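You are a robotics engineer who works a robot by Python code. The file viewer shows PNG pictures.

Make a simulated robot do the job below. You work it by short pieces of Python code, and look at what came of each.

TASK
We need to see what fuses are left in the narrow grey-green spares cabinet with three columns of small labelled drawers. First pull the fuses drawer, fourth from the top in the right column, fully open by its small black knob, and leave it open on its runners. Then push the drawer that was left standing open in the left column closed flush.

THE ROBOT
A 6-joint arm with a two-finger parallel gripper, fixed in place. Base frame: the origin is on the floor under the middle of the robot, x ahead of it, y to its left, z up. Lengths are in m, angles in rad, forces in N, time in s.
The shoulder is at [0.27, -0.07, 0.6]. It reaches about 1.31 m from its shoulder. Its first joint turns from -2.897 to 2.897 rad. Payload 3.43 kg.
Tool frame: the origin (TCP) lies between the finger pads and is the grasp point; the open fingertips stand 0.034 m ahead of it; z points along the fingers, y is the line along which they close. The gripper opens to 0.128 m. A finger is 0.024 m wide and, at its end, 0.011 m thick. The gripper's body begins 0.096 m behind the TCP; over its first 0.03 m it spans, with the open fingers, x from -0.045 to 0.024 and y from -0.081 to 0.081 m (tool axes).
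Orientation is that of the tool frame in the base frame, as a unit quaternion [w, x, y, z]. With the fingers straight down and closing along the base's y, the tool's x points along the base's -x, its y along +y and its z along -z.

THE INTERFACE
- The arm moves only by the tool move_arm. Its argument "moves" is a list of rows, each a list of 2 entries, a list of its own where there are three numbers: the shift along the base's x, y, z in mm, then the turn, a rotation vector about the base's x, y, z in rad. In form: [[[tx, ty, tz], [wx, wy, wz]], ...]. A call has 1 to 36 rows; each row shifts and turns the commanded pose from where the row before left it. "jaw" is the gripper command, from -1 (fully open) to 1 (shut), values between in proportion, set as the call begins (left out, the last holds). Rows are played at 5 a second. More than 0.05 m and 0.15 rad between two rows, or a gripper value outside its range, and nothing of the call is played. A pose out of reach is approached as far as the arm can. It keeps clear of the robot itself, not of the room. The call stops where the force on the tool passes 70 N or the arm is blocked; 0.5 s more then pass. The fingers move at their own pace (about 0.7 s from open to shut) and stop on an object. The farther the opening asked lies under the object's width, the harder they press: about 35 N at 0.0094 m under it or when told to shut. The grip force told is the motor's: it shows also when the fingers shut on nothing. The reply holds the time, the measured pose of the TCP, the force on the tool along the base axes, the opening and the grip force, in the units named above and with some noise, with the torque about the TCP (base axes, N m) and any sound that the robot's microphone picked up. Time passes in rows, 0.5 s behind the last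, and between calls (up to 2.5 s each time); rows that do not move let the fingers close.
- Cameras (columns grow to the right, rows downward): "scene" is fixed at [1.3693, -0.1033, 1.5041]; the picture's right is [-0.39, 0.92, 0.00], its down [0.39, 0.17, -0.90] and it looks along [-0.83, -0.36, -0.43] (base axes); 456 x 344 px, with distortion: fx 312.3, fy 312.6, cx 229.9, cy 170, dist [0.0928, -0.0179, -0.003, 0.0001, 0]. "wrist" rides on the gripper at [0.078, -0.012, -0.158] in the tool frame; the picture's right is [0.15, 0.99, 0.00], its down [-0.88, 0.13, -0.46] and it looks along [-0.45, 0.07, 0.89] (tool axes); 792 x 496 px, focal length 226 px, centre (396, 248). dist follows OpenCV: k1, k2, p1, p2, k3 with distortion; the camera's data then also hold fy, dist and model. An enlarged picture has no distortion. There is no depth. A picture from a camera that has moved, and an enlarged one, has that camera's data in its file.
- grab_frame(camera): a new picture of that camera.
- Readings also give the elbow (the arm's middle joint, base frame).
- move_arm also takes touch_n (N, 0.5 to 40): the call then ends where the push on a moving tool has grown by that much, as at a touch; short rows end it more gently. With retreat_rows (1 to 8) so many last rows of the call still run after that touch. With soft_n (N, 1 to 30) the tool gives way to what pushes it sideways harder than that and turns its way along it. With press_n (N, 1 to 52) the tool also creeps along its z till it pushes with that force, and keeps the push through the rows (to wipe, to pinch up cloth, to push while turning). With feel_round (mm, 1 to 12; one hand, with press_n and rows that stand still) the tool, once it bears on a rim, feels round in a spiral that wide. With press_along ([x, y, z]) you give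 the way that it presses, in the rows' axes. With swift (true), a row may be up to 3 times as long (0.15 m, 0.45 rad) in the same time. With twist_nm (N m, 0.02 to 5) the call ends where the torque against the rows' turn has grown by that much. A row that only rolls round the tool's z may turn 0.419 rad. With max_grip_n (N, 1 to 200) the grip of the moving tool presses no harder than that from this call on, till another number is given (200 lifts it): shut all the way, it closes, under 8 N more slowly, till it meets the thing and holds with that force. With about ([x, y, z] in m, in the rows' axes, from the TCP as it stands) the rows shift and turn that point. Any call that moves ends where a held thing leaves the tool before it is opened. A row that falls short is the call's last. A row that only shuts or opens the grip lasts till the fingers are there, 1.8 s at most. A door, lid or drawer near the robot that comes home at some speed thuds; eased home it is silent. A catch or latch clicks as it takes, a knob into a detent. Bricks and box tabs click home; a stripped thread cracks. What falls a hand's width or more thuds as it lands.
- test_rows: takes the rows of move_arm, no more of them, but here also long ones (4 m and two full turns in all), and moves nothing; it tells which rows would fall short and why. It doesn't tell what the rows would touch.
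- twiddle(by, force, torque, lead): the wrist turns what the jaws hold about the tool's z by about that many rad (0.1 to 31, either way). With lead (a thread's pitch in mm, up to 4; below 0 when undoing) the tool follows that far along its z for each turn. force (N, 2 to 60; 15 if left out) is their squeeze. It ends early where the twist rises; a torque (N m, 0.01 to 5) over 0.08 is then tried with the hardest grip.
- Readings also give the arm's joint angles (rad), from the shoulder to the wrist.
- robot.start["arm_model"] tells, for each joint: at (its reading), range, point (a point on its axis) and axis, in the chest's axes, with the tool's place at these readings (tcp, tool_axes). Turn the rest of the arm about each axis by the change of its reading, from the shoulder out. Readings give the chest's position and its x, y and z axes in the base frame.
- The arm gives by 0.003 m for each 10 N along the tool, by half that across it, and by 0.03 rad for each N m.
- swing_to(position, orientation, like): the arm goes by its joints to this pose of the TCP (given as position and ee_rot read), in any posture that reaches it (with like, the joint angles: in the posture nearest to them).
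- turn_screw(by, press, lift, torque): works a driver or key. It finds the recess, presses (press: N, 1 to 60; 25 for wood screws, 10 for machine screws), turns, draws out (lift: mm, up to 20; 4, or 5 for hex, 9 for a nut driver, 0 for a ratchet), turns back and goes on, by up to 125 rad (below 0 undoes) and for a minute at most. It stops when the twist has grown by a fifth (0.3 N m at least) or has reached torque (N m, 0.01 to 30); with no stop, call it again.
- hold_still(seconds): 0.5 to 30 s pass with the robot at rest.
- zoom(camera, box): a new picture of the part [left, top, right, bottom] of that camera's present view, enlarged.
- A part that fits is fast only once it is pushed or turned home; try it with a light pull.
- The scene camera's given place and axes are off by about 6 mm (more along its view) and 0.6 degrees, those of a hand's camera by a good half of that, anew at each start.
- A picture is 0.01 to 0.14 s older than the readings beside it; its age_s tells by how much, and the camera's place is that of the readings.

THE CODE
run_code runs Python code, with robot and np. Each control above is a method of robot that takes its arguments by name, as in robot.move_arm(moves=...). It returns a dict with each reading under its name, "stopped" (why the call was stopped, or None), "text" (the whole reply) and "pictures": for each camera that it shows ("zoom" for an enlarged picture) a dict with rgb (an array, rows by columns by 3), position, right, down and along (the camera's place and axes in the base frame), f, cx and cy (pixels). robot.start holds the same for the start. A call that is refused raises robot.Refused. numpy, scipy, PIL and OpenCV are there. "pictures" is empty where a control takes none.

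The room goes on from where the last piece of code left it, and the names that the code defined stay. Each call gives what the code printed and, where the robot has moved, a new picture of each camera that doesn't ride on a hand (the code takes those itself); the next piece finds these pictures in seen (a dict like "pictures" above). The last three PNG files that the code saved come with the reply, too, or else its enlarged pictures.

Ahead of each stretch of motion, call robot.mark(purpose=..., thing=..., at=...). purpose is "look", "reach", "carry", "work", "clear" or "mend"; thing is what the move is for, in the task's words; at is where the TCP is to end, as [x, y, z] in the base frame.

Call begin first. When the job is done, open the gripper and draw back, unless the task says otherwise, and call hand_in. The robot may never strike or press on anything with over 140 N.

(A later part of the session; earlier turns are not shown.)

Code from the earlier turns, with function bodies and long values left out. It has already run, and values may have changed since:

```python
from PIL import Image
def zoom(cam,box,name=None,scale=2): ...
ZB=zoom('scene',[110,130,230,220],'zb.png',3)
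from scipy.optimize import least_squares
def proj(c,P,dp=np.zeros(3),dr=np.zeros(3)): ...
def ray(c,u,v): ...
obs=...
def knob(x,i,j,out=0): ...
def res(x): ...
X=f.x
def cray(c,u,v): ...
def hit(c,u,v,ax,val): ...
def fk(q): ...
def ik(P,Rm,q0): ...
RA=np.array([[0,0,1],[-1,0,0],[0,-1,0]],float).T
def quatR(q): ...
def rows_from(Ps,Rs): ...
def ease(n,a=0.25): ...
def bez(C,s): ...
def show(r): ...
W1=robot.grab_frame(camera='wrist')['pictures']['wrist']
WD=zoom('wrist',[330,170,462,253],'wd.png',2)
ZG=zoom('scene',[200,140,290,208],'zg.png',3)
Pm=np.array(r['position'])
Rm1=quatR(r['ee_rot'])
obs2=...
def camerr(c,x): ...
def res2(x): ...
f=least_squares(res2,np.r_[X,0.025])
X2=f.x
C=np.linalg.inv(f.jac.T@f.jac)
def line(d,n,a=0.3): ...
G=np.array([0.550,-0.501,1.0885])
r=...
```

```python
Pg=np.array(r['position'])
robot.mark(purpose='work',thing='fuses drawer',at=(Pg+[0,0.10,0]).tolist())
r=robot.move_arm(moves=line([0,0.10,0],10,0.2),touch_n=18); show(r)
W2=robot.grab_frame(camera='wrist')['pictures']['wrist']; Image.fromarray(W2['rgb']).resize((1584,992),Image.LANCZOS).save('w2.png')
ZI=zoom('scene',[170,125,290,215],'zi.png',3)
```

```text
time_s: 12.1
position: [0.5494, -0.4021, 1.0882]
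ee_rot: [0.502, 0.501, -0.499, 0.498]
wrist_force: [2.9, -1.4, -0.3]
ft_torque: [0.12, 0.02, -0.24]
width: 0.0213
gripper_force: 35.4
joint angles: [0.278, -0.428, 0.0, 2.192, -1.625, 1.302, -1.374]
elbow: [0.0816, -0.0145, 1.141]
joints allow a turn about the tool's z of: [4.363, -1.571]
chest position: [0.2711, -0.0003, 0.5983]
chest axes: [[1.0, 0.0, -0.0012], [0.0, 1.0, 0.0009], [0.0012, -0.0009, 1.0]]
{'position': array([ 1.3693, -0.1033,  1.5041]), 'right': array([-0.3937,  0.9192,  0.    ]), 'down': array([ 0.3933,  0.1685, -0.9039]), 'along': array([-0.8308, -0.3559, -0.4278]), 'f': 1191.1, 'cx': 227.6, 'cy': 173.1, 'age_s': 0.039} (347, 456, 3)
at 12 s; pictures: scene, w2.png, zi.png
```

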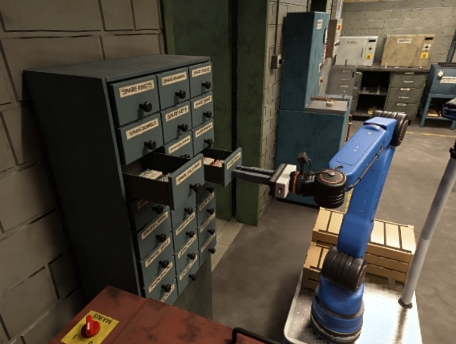

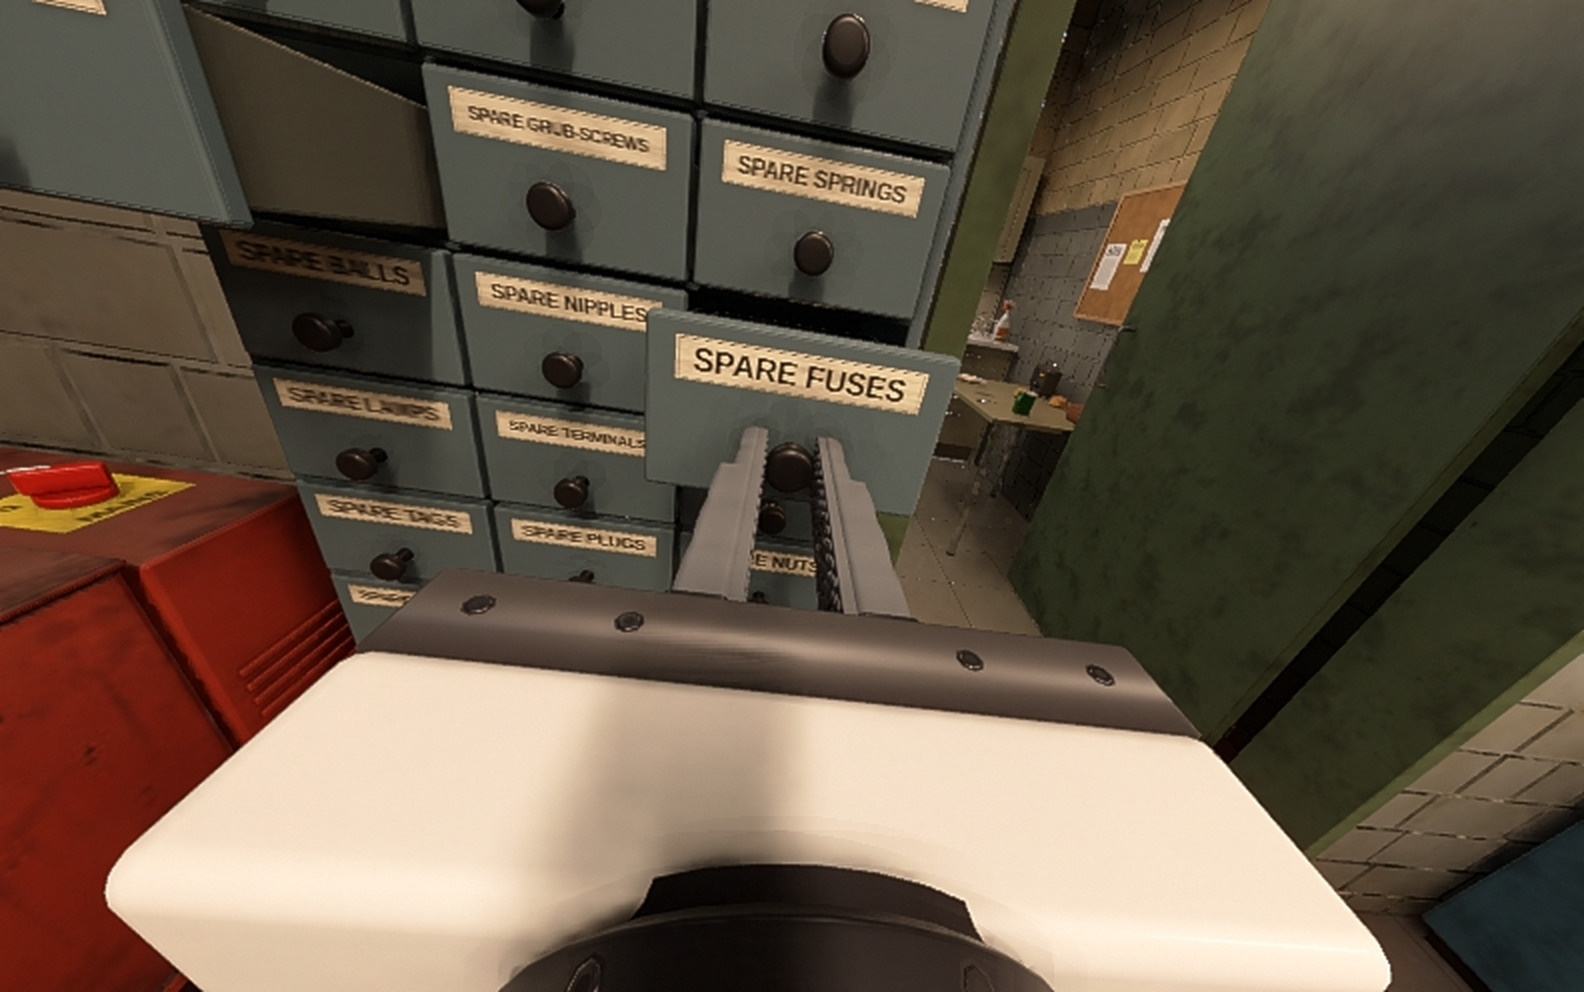

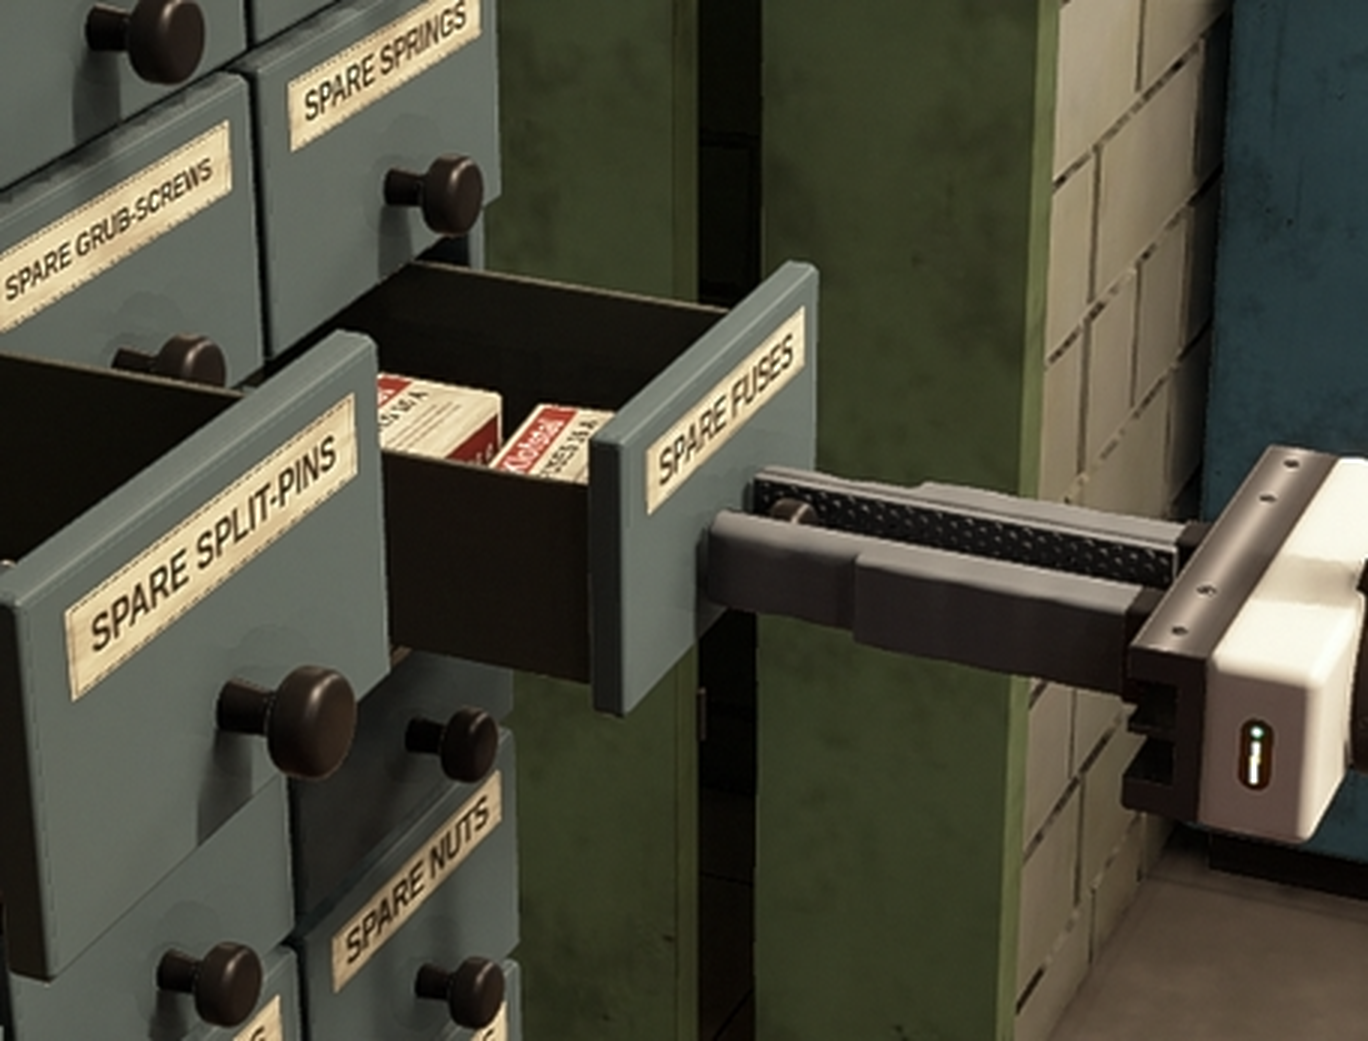

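```python
robot.mark(purpose='work',thing='fuses drawer',at=(Pg+[0,0.149,0]).tolist())
r=robot.move_arm(moves=[[[0.01,2.5,0],[0,0,0]]]*20,touch_n=7); show(r)
print('travel',np.array(r['position'])-Pg)
ZI=zoom('scene',[170,125,290,215],'zi.png',3)
WE=zoom('wrist',[300,130,500,255],'we.png',1)
```

```text
time_s: 16.0
position: [0.5503, -0.3663, 1.0865]
ee_rot: [0.501, 0.501, -0.498, 0.5]
wrist_force: [-1.1, -1.6, -0.8]
ft_torque: [0.02, 0.02, -0.13]
width: 0.0212
gripper_force: 34.8
joint angles: [0.155, -0.445, 0.0, 2.203, -1.602, 1.417, -1.384]
elbow: [0.0652, -0.036, 1.1365]
joints allow a turn about the tool's z of: [4.363, -1.571]
chest position: [0.271, -0.0003, 0.5983]
chest axes: [[1.0, 0.0001, -0.0011], [-0.0001, 1.0, 0.0009], [0.0011, -0.0009, 1.0]]
stopped in row 17: the force on the tool changed by as much as was asked; the commanded pose now lies on the row's line, as far along as the tool got
travel [ 0.0002  0.1348 -0.0015]
{'position': array([ 1.3693, -0.1033,  1.5041]), 'right': array([-0.3937,  0.9192,  0.    ]), 'down': array([ 0.3933,  0.1685, -0.9039]), 'along': array([-0.8308, -0.3559, -0.4278]), 'f': 1191.1, 'cx': 227.6, 'cy': 173.1, 'age_s': 0.029} (347, 456, 3)
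{'position': array([ 0.5612, -0.2076,  1.1639]), 'right': array([-9.884e-01, -1.000e-04,  1.521e-01]), 'down': array([-0.1356,  0.4535, -0.8808]), 'along': array([-0.0689, -0.8912, -0.4483]), 'f': 896.1, 'cx': 380.2, 'cy': 467.8, 'age_s': 0.042} (496, 792, 3)
at 16 s; pictures: scene, zi.png, we.png
```

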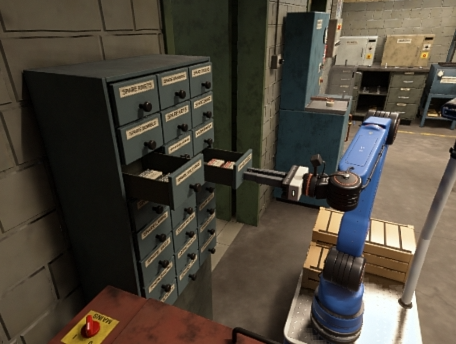

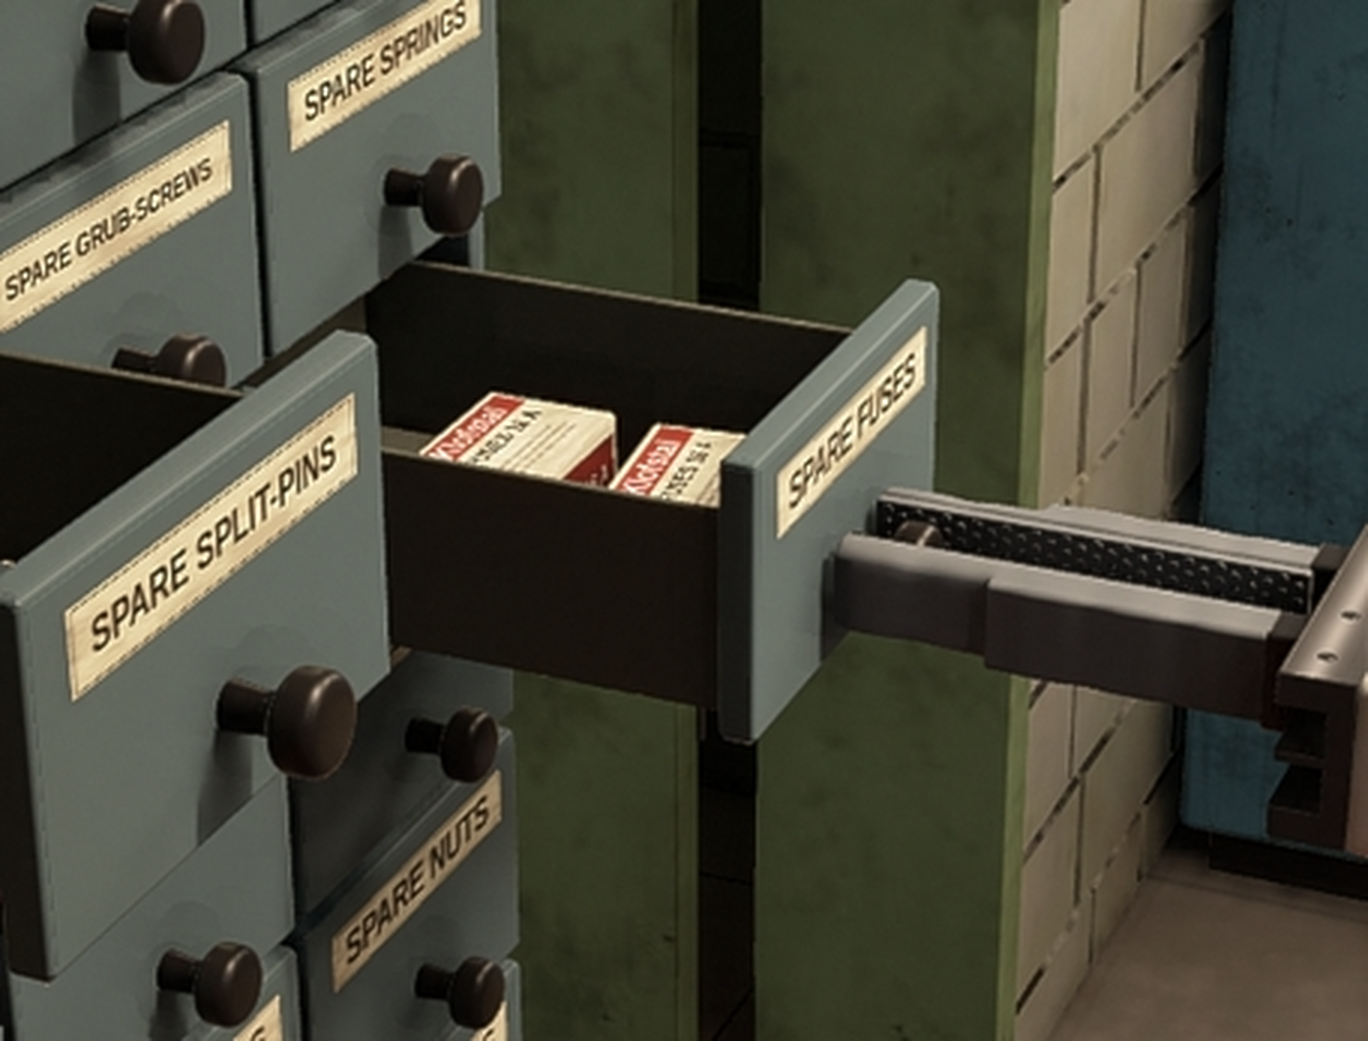

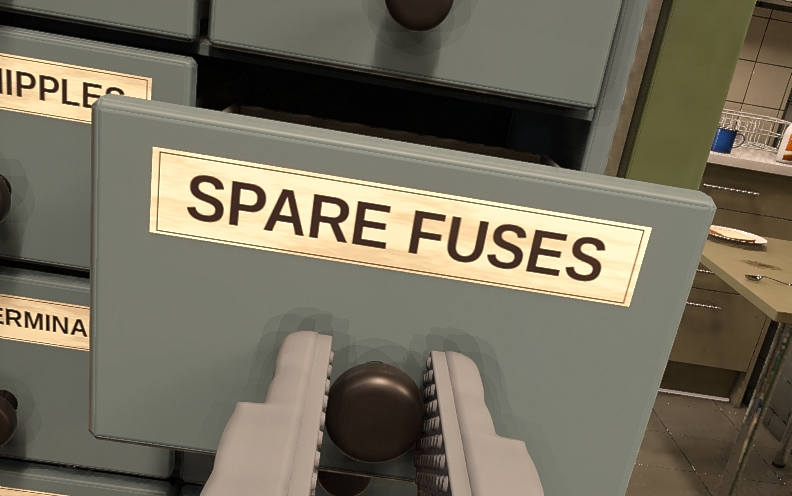

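```python
Pb=np.array(r['position'])
robot.mark(purpose='work',thing='fuses drawer',at=(Pb+[0,0.003,0]).tolist())
r=robot.move_arm(moves=[[[0,1.75,0],[0,0,0]]]*2,touch_n=16); show(r)
print('travel',np.array(r['position'])-Pg)
ZJ=zoom('scene',[170,125,290,215],'zj.png',3)
```

```text
time_s: 16.6
position: [0.5503, -0.3661, 1.0865]
ee_rot: [0.501, 0.502, -0.497, 0.5]
wrist_force: [0.2, -13.1, -0.1]
ft_torque: [-0.04, 0.04, 0.04]
width: 0.0212
gripper_force: 34.5
joint angles: [0.152, -0.445, 0.0, 2.203, -1.602, 1.421, -1.386]
elbow: [0.0669, -0.0418, 1.1378]
joints allow a turn about the tool's z of: [4.363, -1.571]
chest position: [0.2696, -0.0013, 0.5992]
chest axes: [[1.0, -0.0002, -0.001], [0.0002, 1.0, 0.0016], [0.001, -0.0016, 1.0]]
travel [ 0.0002  0.135  -0.0015]
{'position': array([ 1.3693, -0.1033,  1.5041]), 'right': array([-0.3937,  0.9192,  0.    ]), 'down': array([ 0.3933,  0.1685, -0.9039]), 'along': array([-0.8308, -0.3559, -0.4278]), 'f': 1191.1, 'cx': 227.6, 'cy': 173.1, 'age_s': 0.015} (347, 456, 3)
at 17 s; pictures: scene, zj.png
```

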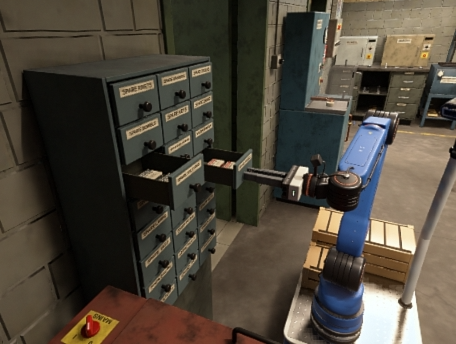

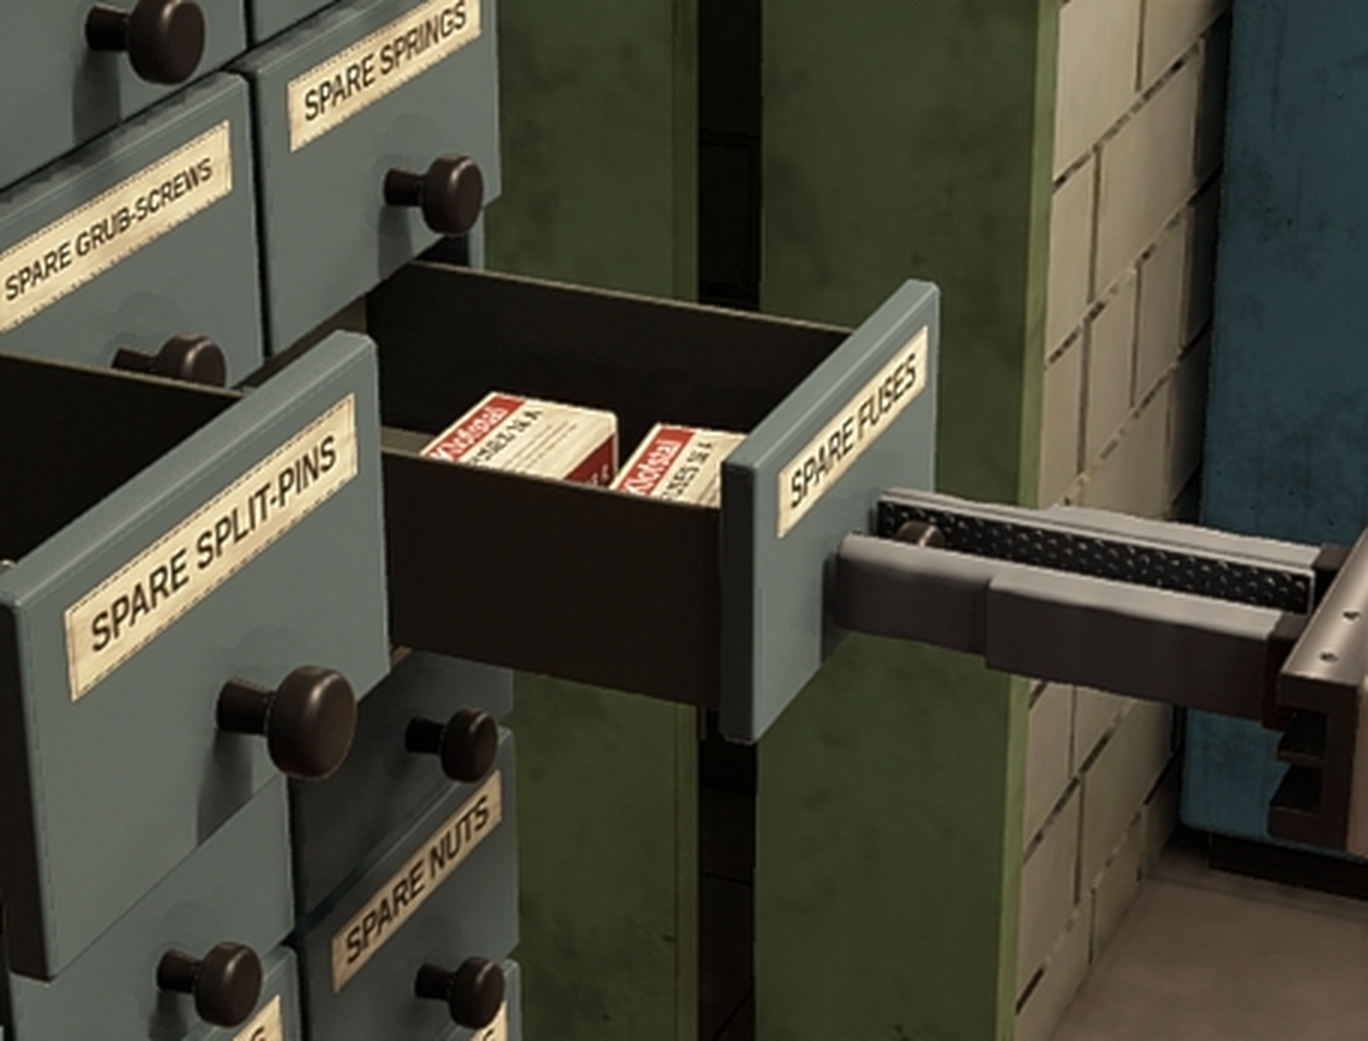

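```python
Pc=np.array([0.5503,-0.325,1.0885])
robot.mark(purpose='clear',thing='small black knob of the fuses drawer',at=Pc.tolist())
r=robot.move_arm(moves=[[[0,0,0],[0,0,0]]],jaw=0.3); print(r['position'],r['width'],r['wrist_force'])
assert r['width']>0.038
r=robot.move_arm(moves=line(Pc-np.array(r['position']),4)); print(r['position'],r['width'],r['wrist_force'],r['stopped'])
Pa=np.array(r['position']); P2=np.array([0.8297,-0.355,1.1735])
assert Pa[1]>-0.33
S=ease(14); Ps=[bez([Pa,Pa+[0.08,0.015,0.03],P2+[-0.03,0.05,0],P2],s) for s in S]
rows=rows_from(Ps,[RA]*len(Ps)); print(max(np.linalg.norm(q[0]) for q in rows))
robot.mark(purpose='reach',thing='drawer left standing open in the left column',at=P2.tolist())
r=robot.move_arm(moves=rows,jaw=1); show(r)
W3=robot.grab_frame(camera='wrist')['pictures']['wrist']; Image.fromarray(W3['rgb']).resize((1584,992),Image.LANCZOS).save('w3.png')
ZK=zoom('scene',[150,130,270,220],'zk.png',3)
print('pred',proj(W3,knob(X2,0,2,X2[6]),*camerr(W3,X2))*2)
```

```text
[0.5515, -0.3652, 1.0877] 0.0451 [-1.3, -0.7, -1.0]
[0.5456, -0.3208, 1.0883] 0.0451 [-0.3, 0.8, -0.1] None
32.043081178309784
time_s: 22.4
position: [0.8335, -0.3567, 1.1733]
ee_rot: [-0.5, -0.5, 0.501, -0.499]
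wrist_force: [0.0, -0.1, -0.3]
ft_torque: [0.01, 0.03, 0.01]
width: 0.0001
gripper_force: 27.1
joint angles: [0.061, 0.049, 0.0, 1.599, -1.576, 1.51, -1.492]
elbow: [0.3411, -0.0733, 1.1673]
joints allow a turn about the tool's z of: [4.363, -1.396]
chest position: [0.2705, -0.0009, 0.5992]
chest axes: [[1.0, 0.0001, -0.0017], [-0.0001, 1.0, 0.0009], [0.0017, -0.0009, 1.0]]
{'position': array([ 1.3693, -0.1033,  1.5041]), 'right': array([-0.3937,  0.9192,  0.    ]), 'down': array([ 0.3933,  0.1685, -0.9039]), 'along': array([-0.8308, -0.3559, -0.4278]), 'f': 1191.9, 'cx': 303.1, 'cy': 154.0, 'age_s': 0.029} (347, 456, 3)
pred [794.75434645 443.52644159]
at 22 s; pictures: scene, w3.png, zk.png
```

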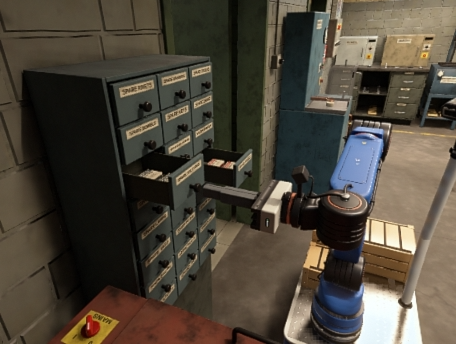

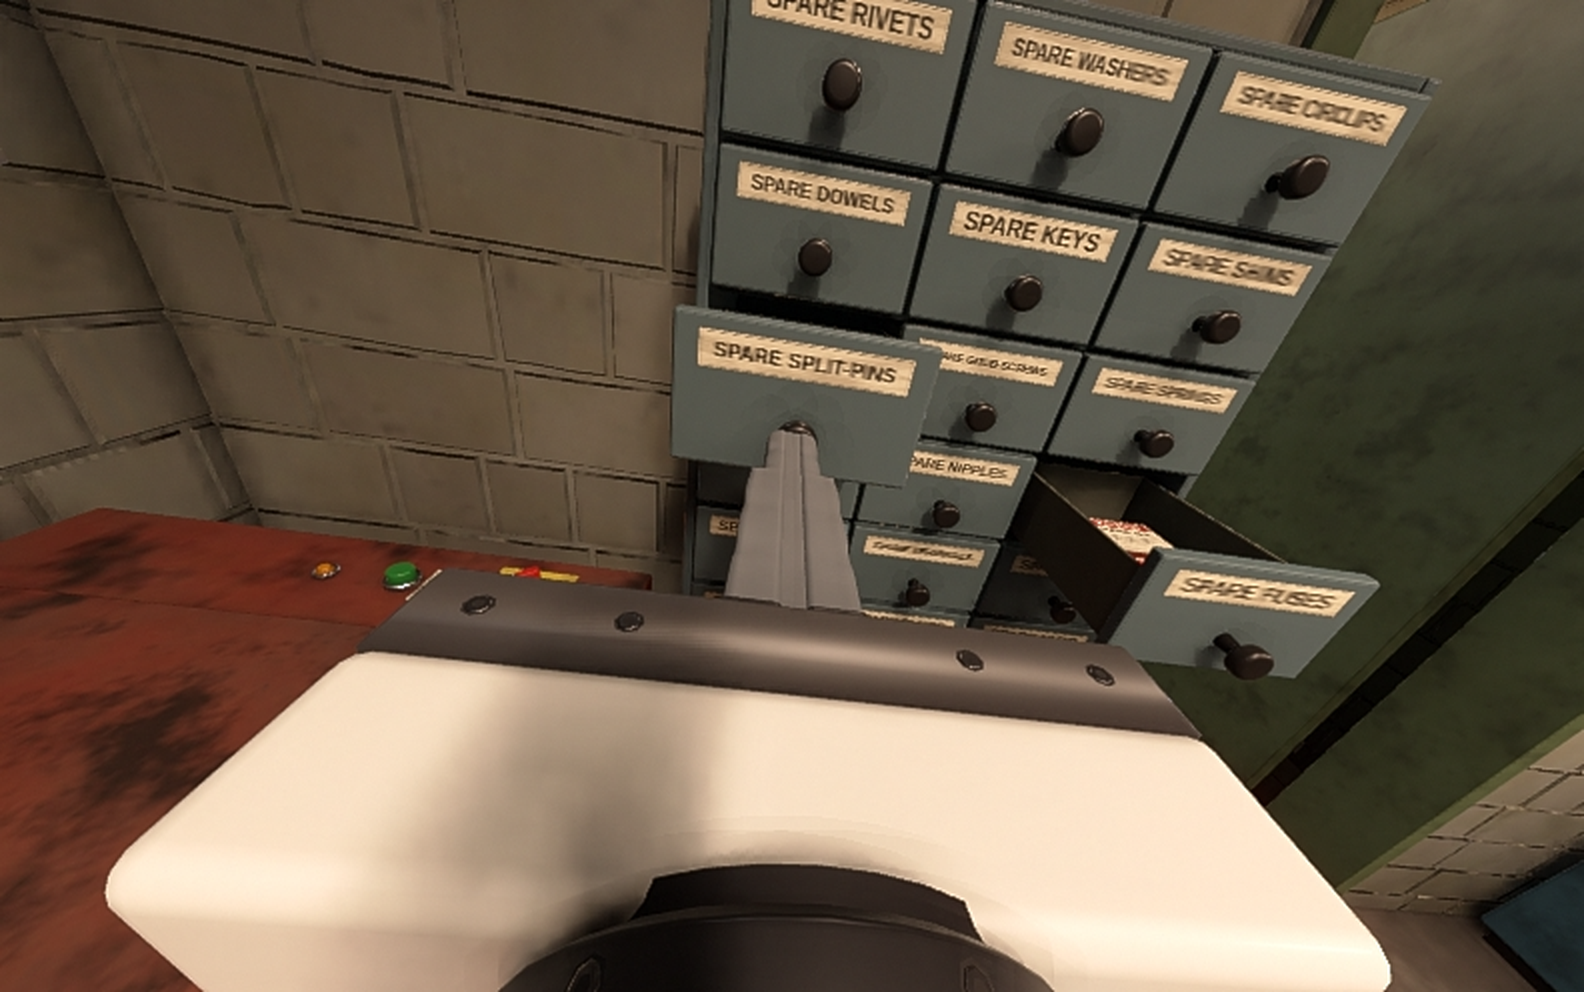

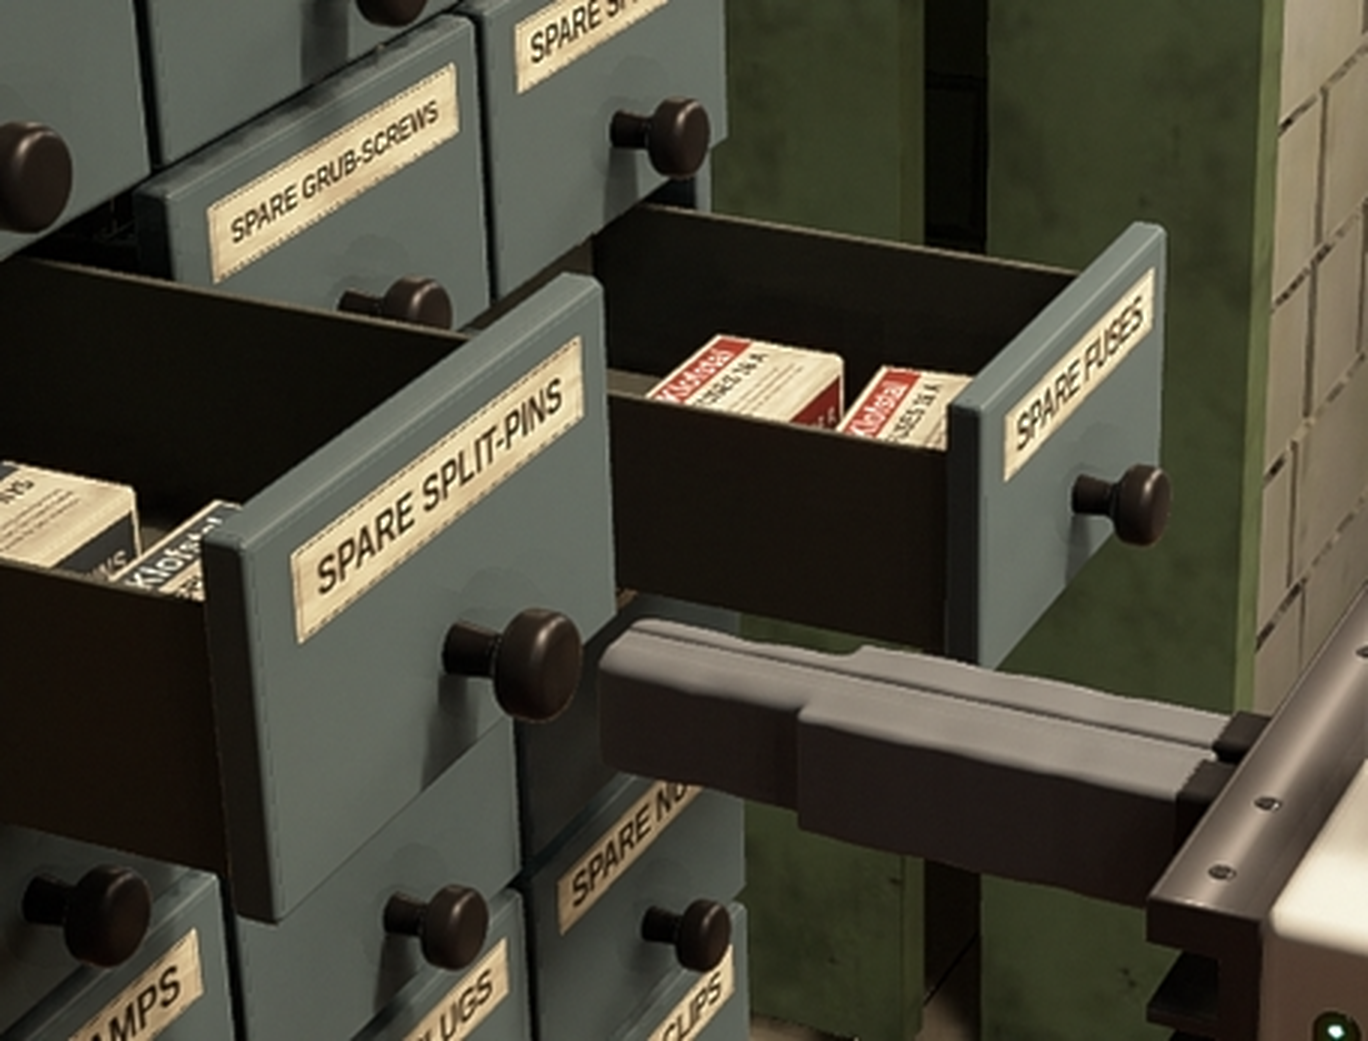

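```python
Pp=np.array(r['position'])
rows=[[[-1.9,-4.5,0],[0,0,0]]]*2+[[[0,-5,0],[0,0,0]]]*21+[[[0,-3,0],[0,0,0]]]*2+[[[0,-2,0],[0,0,0]]]*7
print(Pp+np.sum([q[0] for q in rows],0)/1000)
robot.mark(purpose='work',thing='drawer left standing open in the left column',at=[0.8297,-0.480,1.1735])
r=robot.move_arm(moves=rows,touch_n=9); show(r)
ZL=zoom('scene',[110,110,230,200],'zl.png',3)
WF=zoom('wrist',[280,130,520,280],'wf.png',2)
```

```text
[ 0.8297 -0.4907  1.1733]
time_s: 29.1
position: [0.8296, -0.4791, 1.1735]
ee_rot: [0.5, 0.5, -0.5, 0.5]
wrist_force: [0.6, 3.6, -0.9]
ft_torque: [-0.03, 0.02, 0.01]
width: 0.0001
gripper_force: 27.2
joint angles: [0.276, 0.079, 0.0, 1.567, -1.592, 1.293, -1.492]
elbow: [0.3555, -0.0956, 1.1653]
joints allow a turn about the tool's z of: [4.363, -1.396]
chest position: [0.2705, -0.001, 0.5993]
chest axes: [[1.0, -0.0001, -0.0016], [0.0001, 1.0, 0.0009], [0.0016, -0.0009, 1.0]]
heard: thud
stopped in row 31: the force on the tool changed by as much as was asked; the commanded pose now lies on the row's line, as far along as the tool got
{'position': array([ 1.3693, -0.1033,  1.5041]), 'right': array([-0.3937,  0.9192,  0.    ]), 'down': array([ 0.3933,  0.1685, -0.9039]), 'along': array([-0.8308, -0.3559, -0.4278]), 'f': 1202.3, 'cx': 455.6, 'cy': 230.5, 'age_s': 0.04} (347, 456, 3)
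{'position': array([ 0.8396, -0.3211,  1.2505]), 'right': array([-0.9891, -0.0016,  0.1473]), 'down': array([-0.1317,  0.4564, -0.88  ]), 'along': array([-0.0657, -0.8898, -0.4517]), 'f': 746.8, 'cx': 382.8, 'cy': 389.9, 'age_s': 0.02} (496, 792, 3)
at 29 s; pictures: scene, zl.png, wf.png
```

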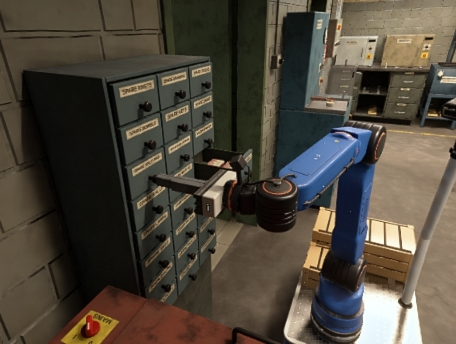

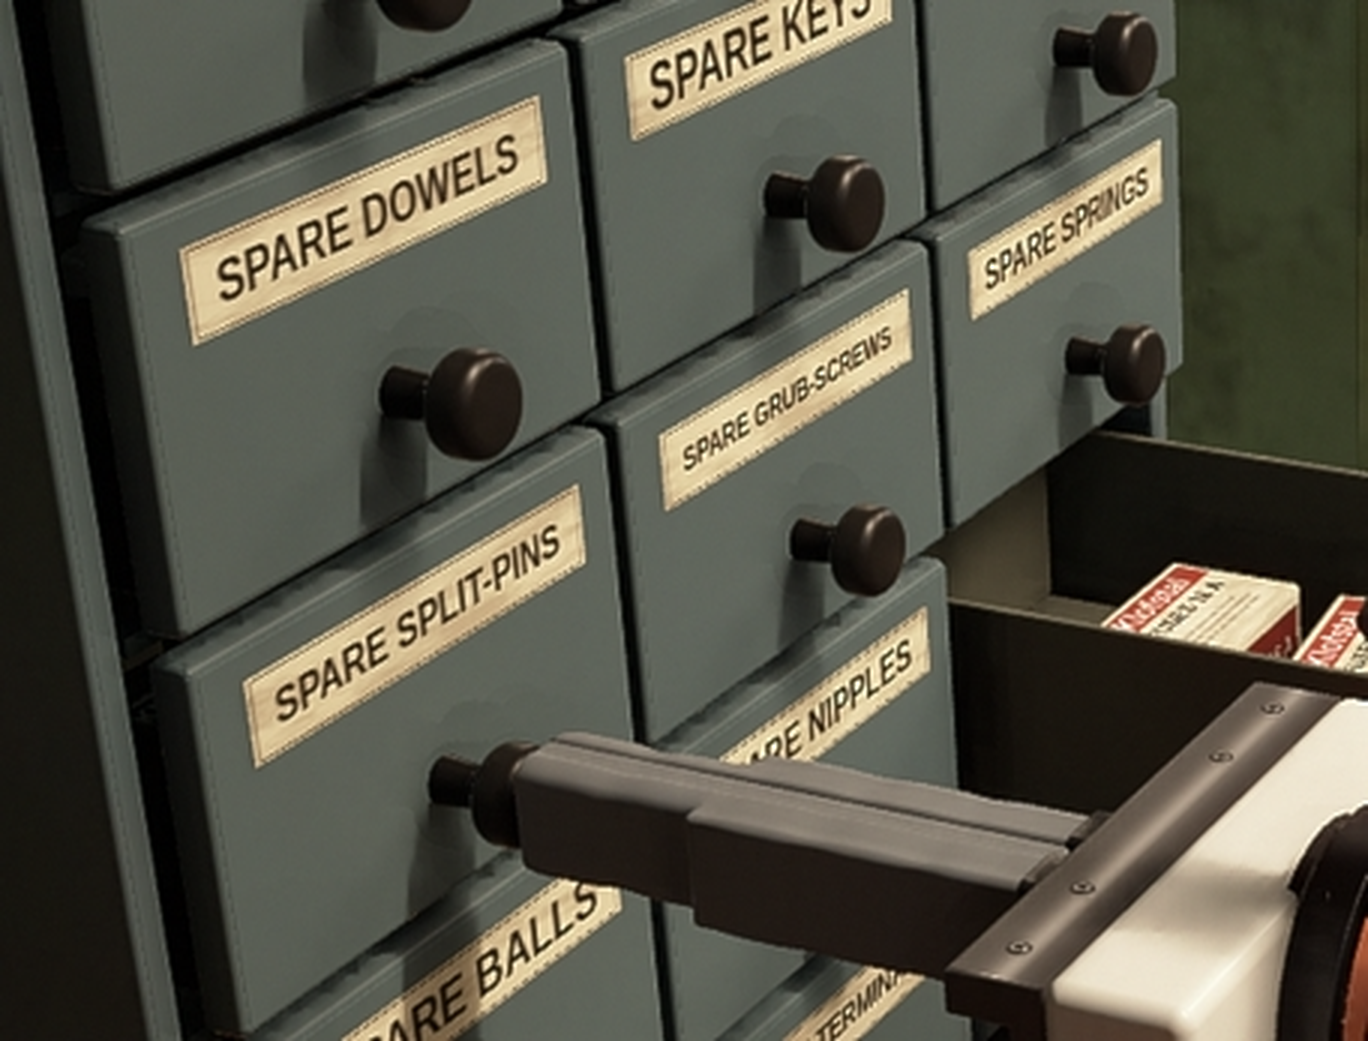

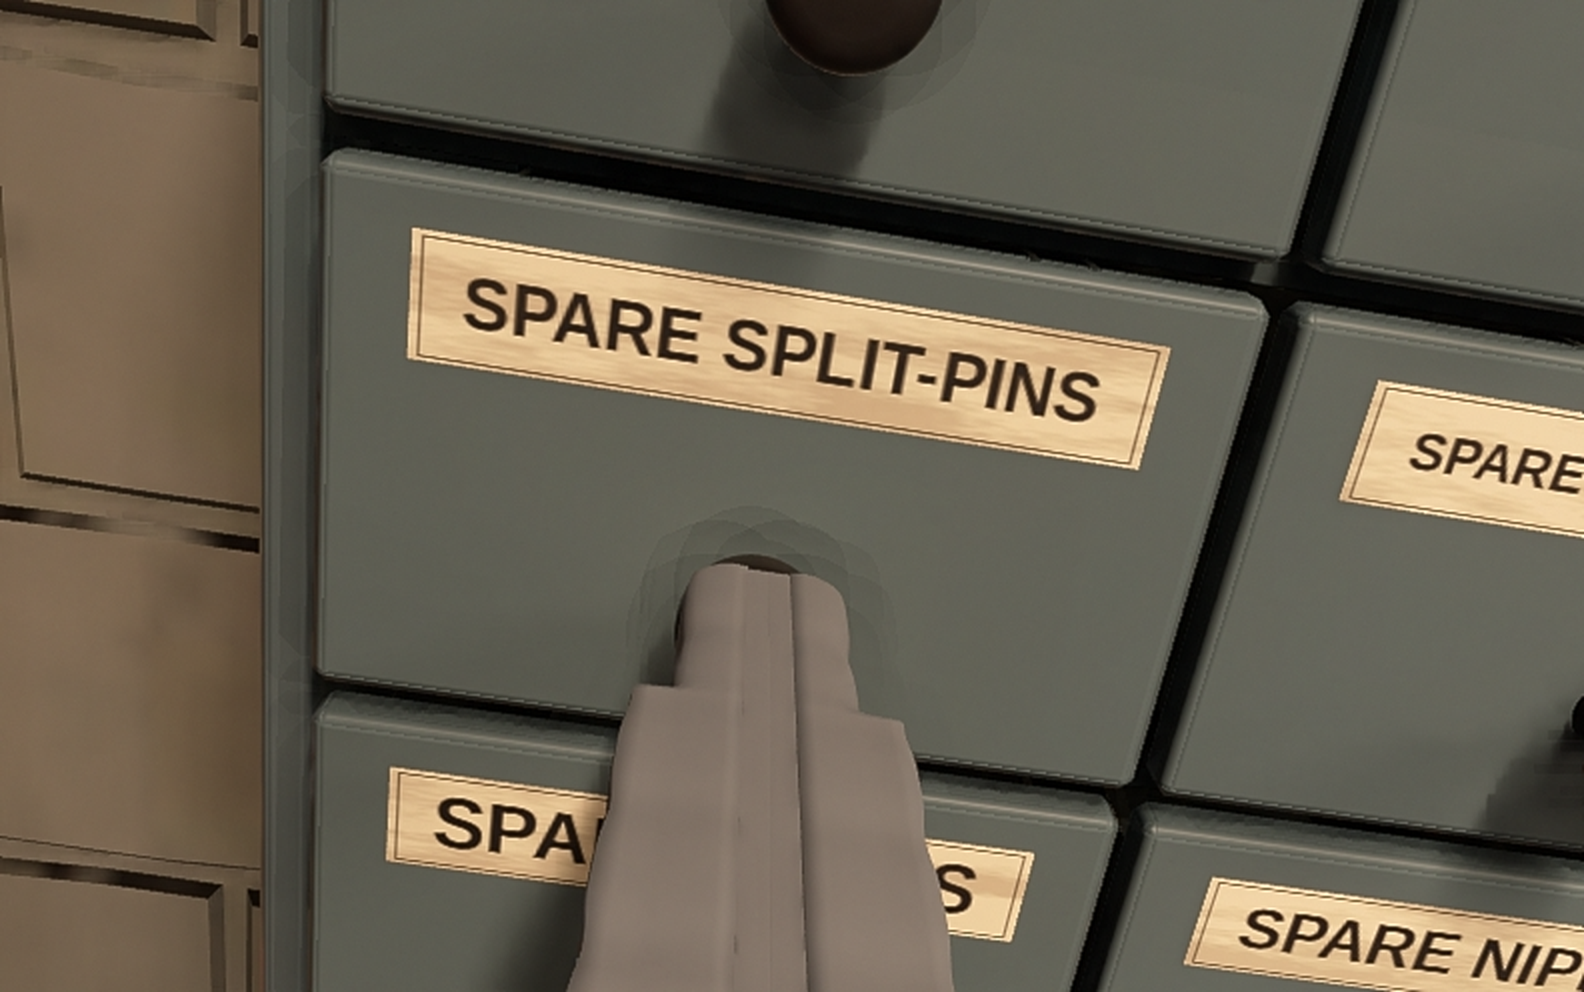

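```python
Pe=np.array(r['position'])+[0,0.16,0]
robot.mark(purpose='clear',thing='spares cabinet',at=Pe.tolist())
r=robot.move_arm(moves=line([0,0.16,0],8),jaw=-1); show(r)
ZM=zoom('scene',[110,110,270,230],'zm.png',3)
W4=robot.grab_frame(camera='wrist')['pictures']['wrist']; Image.fromarray(W4['rgb']).resize((1584,992),Image.LANCZOS).save('w4.png')
print('closed pred',proj(ZM,knob(X2,0,2),*camerr(ZM,X2))*3,'fuses pred',proj(ZM,knob(X2,2,3,0.135),*camerr(ZM,X2))*3)
ZN=zoom('scene',[196,148,244,184],'zn.png',2)
```

```text
time_s: 31.0
position: [0.8309, -0.3202, 1.1749]
ee_rot: [0.5, 0.503, -0.499, 0.499]
wrist_force: [0.6, -0.9, -0.6]
ft_torque: [-0.03, 0.0, 0.0]
width: 0.128
gripper_force: 0.1
joint angles: [-0.002, 0.04, 0.0, 1.606, -1.569, 1.567, -1.499]
elbow: [0.3372, -0.0694, 1.1689]
joints allow a turn about the tool's z of: [4.363, -1.396]
chest position: [0.2705, -0.0009, 0.5993]
chest axes: [[1.0, -0.0001, -0.0016], [0.0001, 1.0, 0.0008], [0.0016, -0.0008, 1.0]]
{'position': array([ 1.3693, -0.1033,  1.5041]), 'right': array([-0.3937,  0.9192,  0.    ]), 'down': array([ 0.3933,  0.1685, -0.9039]), 'along': array([-0.8308, -0.3559, -0.4278]), 'f': 899.0, 'cx': 340.6, 'cy': 173.0, 'age_s': 0.032} (347, 456, 3)
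closed pred [387.24277325 596.16688175] fuses pred [1194.67666751  551.07231688]
{'position': array([ 1.3693, -0.1033,  1.5041]), 'right': array([-0.3937,  0.9192,  0.    ]), 'down': array([ 0.3933,  0.1685, -0.9039]), 'along': array([-0.8308, -0.3559, -0.4278]), 'f': 2971.7, 'cx': 321.8, 'cy': 211.2, 'age_s': 0.032} (347, 456, 3)
at 31 s; pictures: scene, zm.png, w4.png, zn.png
```

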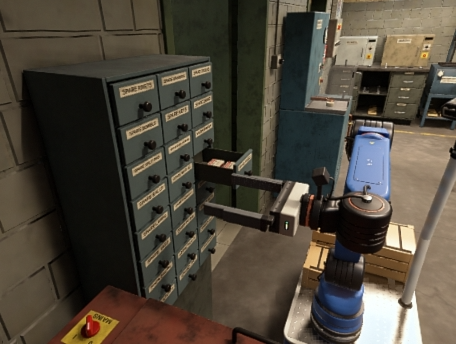

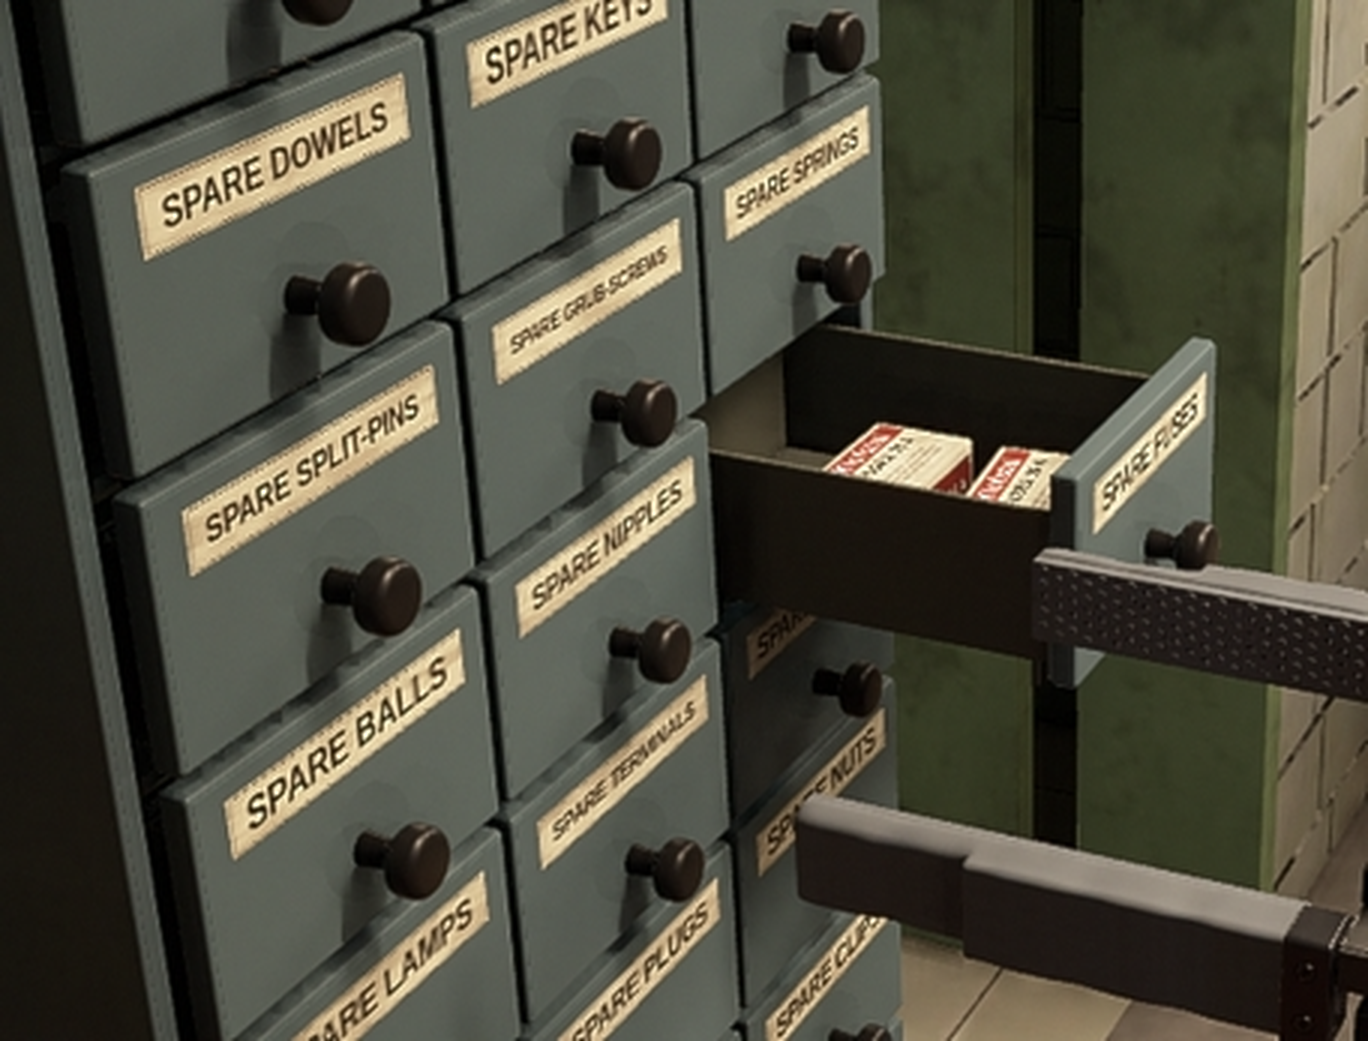

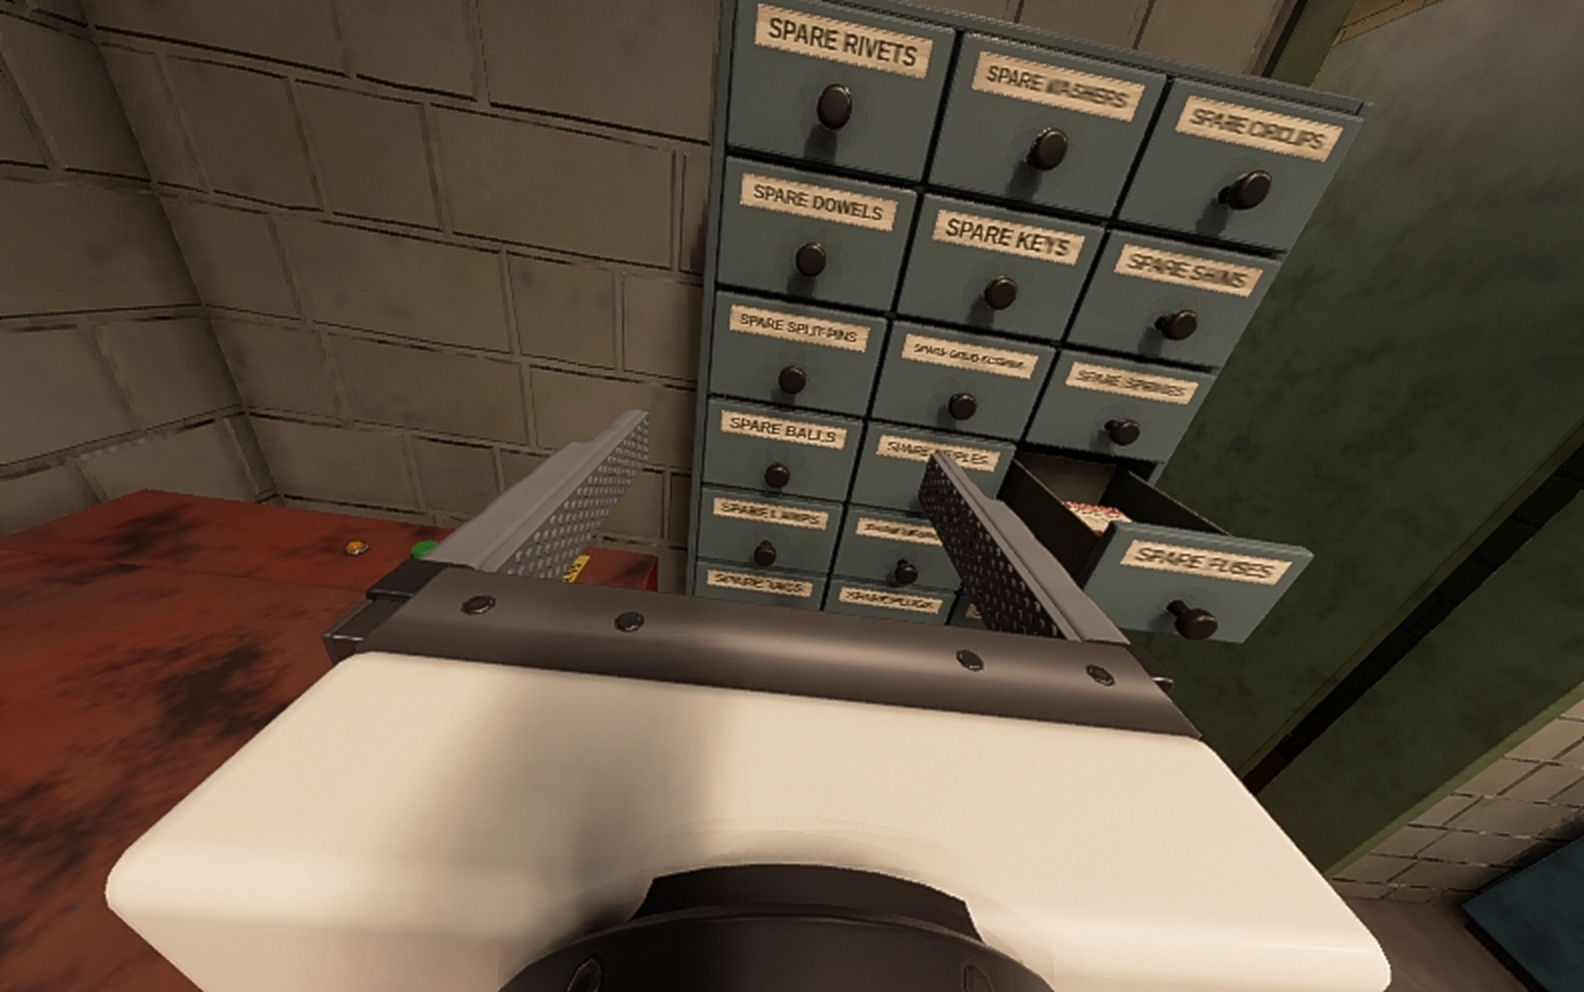

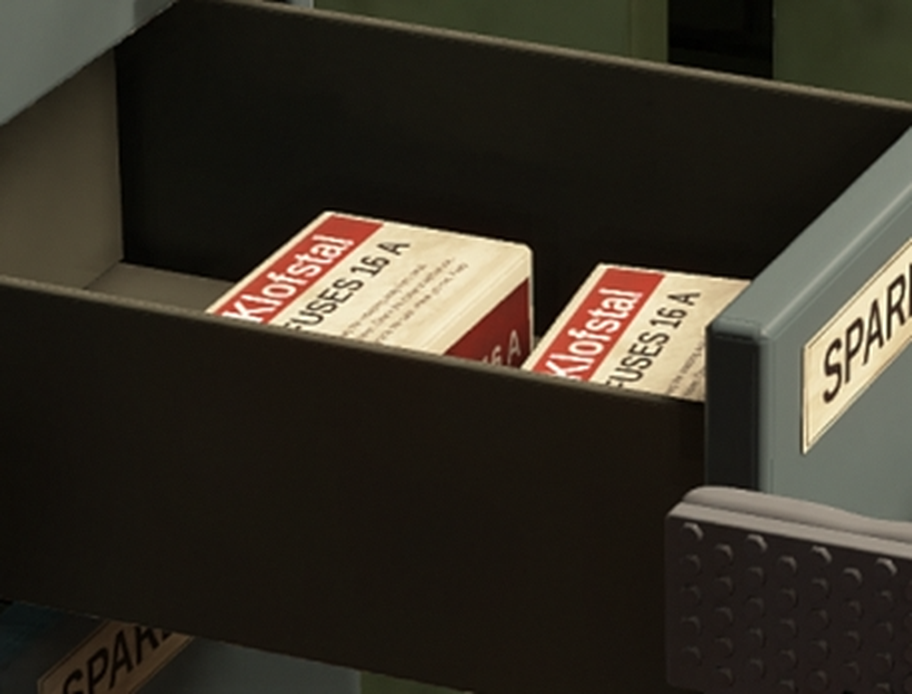

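Request:
hand_in()

```text
Handed in.
```

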